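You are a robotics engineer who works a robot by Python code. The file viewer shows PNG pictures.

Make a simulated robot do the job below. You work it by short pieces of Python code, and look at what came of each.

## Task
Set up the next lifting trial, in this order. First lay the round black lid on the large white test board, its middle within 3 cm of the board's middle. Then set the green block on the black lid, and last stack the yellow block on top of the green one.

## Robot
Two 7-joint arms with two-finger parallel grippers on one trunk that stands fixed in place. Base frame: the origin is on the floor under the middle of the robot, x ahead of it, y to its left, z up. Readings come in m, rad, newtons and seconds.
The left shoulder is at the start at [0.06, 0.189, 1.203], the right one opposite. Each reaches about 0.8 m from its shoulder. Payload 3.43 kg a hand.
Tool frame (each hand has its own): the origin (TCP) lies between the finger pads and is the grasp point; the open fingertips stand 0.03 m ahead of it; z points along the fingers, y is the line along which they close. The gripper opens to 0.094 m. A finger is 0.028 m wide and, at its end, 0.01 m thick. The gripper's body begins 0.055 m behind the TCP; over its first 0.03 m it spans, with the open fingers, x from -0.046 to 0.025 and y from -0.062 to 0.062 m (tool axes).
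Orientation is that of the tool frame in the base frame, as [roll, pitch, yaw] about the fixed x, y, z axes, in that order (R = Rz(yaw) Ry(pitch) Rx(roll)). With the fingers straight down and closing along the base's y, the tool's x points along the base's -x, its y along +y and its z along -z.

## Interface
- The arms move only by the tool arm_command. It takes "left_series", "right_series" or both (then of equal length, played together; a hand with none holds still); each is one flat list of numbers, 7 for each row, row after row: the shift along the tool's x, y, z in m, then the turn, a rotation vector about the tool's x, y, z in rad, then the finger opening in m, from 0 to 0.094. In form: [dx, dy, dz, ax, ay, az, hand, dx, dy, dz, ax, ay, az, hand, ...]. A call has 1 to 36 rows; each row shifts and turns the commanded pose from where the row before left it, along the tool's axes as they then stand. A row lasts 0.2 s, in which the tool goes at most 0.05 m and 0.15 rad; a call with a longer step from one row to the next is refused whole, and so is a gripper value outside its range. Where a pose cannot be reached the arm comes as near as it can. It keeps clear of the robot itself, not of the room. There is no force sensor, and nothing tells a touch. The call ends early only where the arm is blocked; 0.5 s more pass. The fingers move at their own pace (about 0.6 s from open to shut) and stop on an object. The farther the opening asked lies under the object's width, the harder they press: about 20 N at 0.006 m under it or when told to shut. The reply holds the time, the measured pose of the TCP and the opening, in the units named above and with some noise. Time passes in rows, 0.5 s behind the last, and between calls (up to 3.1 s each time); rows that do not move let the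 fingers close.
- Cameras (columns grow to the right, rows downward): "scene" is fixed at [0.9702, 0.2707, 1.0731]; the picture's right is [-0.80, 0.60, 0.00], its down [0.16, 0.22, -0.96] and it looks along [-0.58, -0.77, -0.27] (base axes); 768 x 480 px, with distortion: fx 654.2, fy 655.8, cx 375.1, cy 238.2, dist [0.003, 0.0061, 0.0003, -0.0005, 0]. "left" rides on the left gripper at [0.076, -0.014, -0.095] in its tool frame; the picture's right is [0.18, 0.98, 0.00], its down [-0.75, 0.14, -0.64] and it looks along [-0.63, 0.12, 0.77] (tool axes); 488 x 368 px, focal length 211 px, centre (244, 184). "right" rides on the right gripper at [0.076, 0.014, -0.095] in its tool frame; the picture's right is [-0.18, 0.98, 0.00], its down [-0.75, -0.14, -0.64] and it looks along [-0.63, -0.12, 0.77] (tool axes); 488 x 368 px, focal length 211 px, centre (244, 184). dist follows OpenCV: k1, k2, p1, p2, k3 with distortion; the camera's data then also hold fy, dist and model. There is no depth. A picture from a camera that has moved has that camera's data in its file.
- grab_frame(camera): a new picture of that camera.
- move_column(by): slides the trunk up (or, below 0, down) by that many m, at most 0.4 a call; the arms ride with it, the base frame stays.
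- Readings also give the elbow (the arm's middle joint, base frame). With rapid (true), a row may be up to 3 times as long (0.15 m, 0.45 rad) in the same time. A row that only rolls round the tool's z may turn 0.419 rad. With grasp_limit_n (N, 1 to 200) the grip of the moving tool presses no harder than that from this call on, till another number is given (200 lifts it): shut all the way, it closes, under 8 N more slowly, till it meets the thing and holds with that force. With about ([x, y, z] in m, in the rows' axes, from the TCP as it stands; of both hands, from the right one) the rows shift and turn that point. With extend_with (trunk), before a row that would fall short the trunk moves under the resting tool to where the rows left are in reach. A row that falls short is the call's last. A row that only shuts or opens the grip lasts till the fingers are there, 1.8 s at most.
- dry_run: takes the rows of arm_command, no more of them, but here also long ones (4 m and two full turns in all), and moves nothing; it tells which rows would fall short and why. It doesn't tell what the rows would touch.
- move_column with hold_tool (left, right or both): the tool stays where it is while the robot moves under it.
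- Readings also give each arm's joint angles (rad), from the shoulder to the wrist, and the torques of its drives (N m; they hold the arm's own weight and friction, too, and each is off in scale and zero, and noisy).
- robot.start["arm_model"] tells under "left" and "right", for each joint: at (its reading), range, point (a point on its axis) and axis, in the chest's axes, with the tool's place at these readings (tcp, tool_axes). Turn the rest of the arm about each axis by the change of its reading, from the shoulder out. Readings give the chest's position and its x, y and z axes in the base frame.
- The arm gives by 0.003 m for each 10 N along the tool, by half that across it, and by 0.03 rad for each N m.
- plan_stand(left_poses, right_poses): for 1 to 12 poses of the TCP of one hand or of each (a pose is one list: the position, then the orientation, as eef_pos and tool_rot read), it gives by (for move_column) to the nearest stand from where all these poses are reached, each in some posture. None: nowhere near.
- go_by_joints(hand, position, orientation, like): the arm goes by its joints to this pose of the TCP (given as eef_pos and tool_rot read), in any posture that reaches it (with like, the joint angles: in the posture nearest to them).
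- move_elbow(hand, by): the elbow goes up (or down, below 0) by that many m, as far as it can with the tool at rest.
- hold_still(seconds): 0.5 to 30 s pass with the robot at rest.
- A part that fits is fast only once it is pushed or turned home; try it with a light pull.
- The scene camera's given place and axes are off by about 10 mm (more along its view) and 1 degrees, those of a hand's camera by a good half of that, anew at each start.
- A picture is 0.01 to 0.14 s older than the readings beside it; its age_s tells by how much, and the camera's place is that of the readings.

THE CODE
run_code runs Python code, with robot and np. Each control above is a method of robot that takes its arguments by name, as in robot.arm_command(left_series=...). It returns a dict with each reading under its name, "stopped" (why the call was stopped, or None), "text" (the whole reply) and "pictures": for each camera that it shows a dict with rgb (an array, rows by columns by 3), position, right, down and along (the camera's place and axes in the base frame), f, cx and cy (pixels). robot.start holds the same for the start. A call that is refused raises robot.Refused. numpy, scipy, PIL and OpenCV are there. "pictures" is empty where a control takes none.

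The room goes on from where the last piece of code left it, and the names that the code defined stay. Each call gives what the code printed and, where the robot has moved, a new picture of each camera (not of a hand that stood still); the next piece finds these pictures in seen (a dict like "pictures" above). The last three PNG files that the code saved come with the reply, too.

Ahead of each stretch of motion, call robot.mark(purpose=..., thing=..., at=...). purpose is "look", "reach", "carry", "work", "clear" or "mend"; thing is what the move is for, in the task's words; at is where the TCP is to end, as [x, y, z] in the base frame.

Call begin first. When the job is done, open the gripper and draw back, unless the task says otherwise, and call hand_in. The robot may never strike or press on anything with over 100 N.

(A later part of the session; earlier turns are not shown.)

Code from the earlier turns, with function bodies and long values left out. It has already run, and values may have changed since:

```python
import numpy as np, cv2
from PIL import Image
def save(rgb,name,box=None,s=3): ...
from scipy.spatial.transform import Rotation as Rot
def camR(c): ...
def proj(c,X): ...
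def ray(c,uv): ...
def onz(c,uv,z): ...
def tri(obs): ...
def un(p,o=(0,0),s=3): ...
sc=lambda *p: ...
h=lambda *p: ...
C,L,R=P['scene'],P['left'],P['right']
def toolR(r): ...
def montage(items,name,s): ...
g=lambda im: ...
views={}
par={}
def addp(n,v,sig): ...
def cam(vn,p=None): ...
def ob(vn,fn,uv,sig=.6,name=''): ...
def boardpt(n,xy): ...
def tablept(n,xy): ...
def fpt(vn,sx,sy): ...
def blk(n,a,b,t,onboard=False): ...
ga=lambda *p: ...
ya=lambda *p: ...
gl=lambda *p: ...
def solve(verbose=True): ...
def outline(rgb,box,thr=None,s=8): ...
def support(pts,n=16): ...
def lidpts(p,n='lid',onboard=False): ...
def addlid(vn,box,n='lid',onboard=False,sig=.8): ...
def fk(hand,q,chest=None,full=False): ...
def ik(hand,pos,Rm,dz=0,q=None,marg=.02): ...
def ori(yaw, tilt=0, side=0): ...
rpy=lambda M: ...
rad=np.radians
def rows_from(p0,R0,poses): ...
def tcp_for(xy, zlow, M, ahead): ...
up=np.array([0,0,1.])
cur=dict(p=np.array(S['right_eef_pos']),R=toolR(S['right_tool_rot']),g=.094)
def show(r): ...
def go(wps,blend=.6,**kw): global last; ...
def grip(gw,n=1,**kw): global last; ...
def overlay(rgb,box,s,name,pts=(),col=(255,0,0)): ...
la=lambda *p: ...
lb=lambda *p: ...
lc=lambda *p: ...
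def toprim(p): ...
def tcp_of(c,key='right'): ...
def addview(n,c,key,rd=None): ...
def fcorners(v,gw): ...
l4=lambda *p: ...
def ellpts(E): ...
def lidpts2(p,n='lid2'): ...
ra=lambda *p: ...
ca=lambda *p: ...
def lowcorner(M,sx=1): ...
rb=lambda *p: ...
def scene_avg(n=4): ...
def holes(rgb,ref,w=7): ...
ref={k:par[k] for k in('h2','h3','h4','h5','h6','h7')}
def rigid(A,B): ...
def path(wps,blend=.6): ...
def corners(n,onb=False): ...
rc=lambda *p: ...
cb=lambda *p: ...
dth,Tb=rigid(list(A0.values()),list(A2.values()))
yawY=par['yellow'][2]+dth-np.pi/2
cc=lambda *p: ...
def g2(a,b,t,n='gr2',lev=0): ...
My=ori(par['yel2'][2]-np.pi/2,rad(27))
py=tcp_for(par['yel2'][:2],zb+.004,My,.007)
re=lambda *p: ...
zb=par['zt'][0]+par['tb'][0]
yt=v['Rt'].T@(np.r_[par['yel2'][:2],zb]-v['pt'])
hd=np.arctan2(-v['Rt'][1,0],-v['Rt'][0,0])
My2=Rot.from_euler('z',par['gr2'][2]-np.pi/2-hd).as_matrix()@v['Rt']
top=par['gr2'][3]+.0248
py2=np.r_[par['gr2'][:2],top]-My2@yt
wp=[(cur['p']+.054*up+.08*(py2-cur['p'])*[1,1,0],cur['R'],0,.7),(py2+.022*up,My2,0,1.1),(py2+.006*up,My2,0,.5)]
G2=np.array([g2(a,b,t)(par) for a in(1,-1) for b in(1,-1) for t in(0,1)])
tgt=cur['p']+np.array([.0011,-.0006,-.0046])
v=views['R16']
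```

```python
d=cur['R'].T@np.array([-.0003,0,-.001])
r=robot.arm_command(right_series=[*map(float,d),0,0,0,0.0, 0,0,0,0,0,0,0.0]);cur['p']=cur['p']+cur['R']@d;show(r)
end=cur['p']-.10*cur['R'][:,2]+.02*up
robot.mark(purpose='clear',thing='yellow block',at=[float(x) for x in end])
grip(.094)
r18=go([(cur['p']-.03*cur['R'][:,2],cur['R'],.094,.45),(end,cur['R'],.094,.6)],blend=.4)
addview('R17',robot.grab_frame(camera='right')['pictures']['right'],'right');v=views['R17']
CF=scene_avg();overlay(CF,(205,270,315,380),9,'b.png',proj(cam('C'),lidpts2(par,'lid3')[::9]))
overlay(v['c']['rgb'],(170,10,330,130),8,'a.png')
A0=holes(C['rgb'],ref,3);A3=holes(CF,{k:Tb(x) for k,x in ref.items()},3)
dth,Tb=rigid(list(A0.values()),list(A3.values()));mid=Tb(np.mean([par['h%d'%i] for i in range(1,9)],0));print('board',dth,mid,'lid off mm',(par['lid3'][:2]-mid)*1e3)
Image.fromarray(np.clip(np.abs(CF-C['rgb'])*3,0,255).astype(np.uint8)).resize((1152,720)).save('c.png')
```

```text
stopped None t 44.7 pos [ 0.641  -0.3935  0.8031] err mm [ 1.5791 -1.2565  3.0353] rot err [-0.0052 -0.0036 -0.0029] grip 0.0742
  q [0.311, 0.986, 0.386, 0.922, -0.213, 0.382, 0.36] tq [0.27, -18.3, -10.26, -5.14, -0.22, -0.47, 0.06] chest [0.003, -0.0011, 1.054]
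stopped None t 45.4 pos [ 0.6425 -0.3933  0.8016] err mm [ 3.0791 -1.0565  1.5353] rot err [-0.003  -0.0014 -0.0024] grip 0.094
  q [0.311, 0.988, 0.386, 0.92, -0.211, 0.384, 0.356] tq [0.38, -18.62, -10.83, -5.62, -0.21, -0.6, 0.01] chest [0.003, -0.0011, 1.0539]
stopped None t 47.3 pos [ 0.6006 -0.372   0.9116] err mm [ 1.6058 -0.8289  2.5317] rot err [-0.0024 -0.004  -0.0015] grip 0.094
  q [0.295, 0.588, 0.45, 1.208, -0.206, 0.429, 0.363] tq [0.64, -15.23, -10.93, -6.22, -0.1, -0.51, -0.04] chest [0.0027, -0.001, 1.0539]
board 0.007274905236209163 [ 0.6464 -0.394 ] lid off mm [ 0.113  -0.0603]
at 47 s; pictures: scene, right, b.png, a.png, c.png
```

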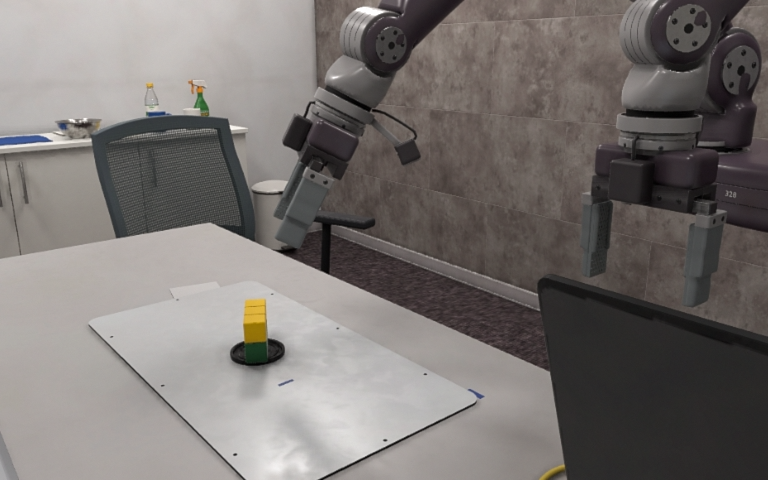

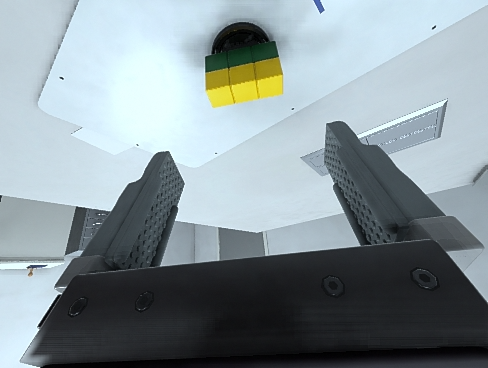

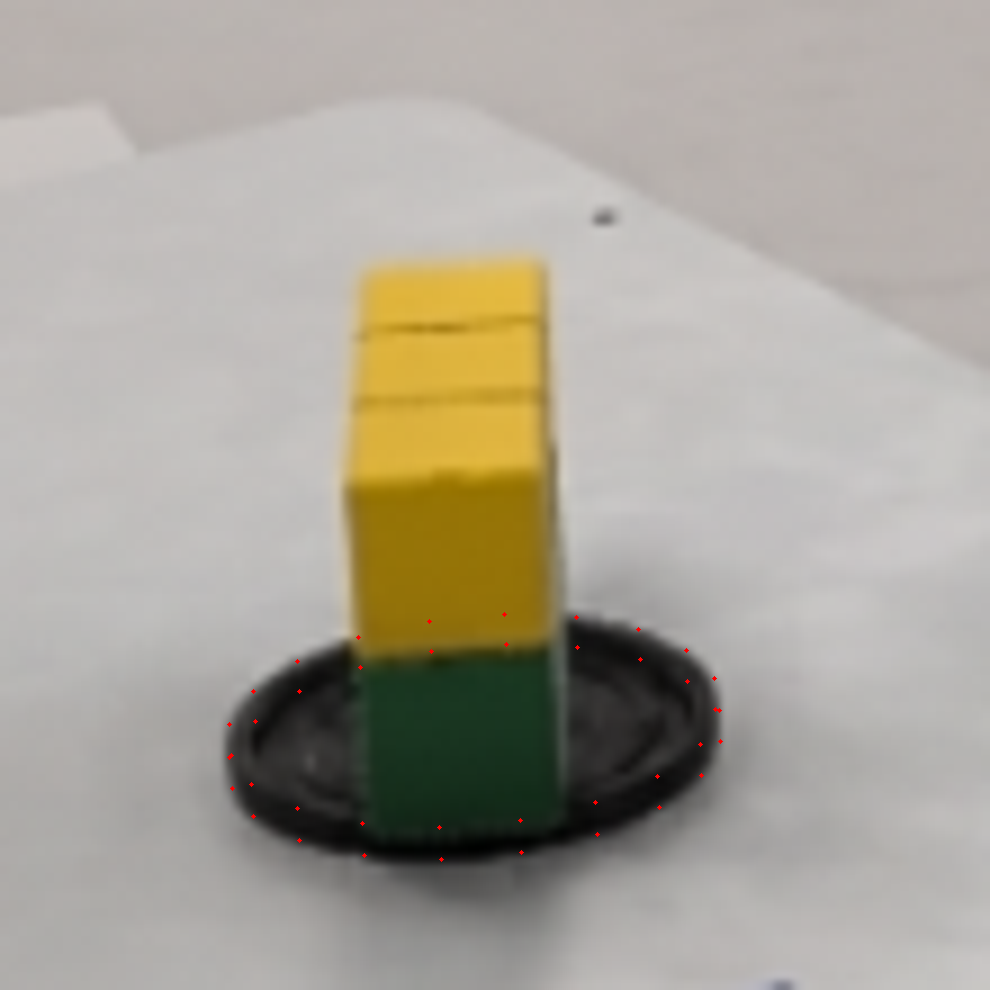

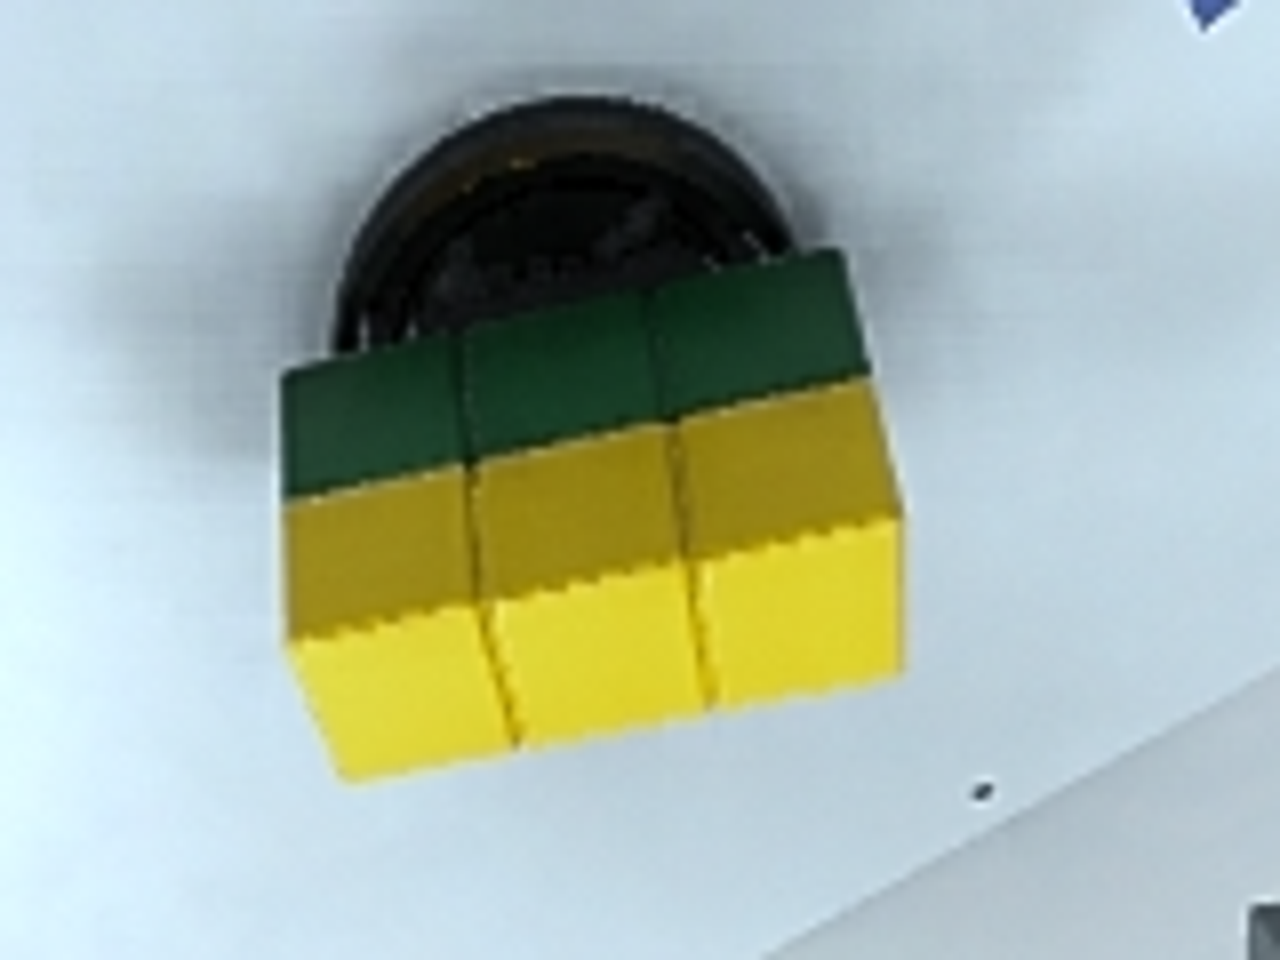

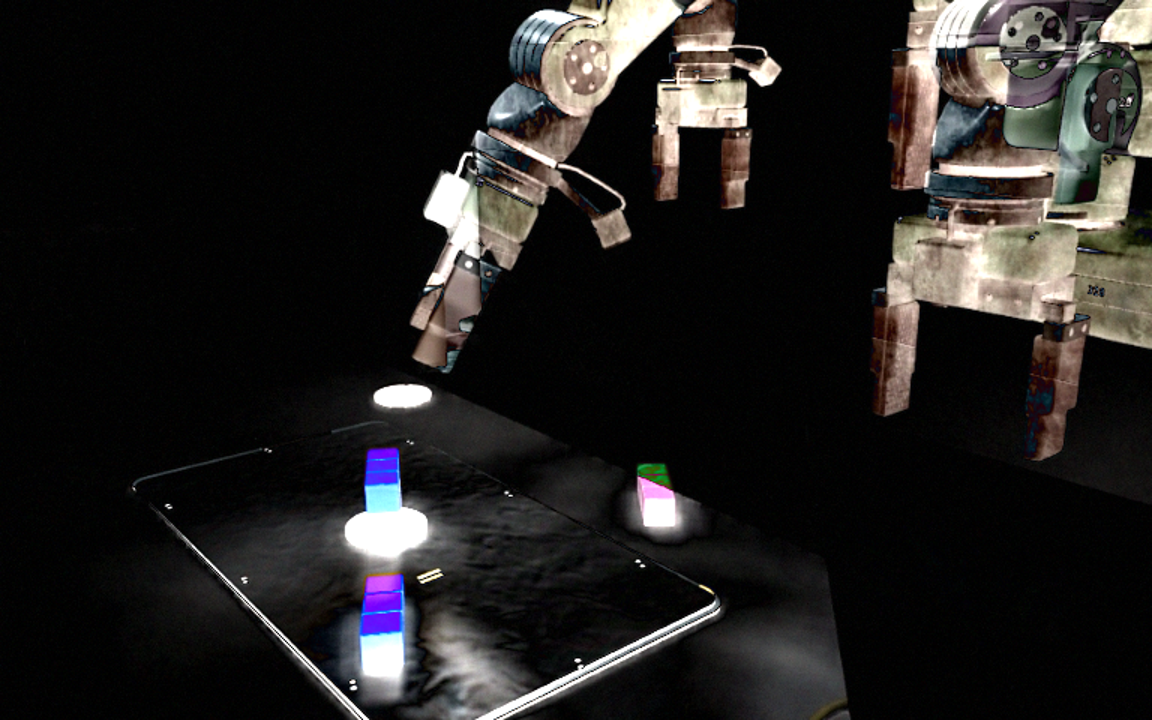

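Request:
hand_in()

```text
Handed in.
```

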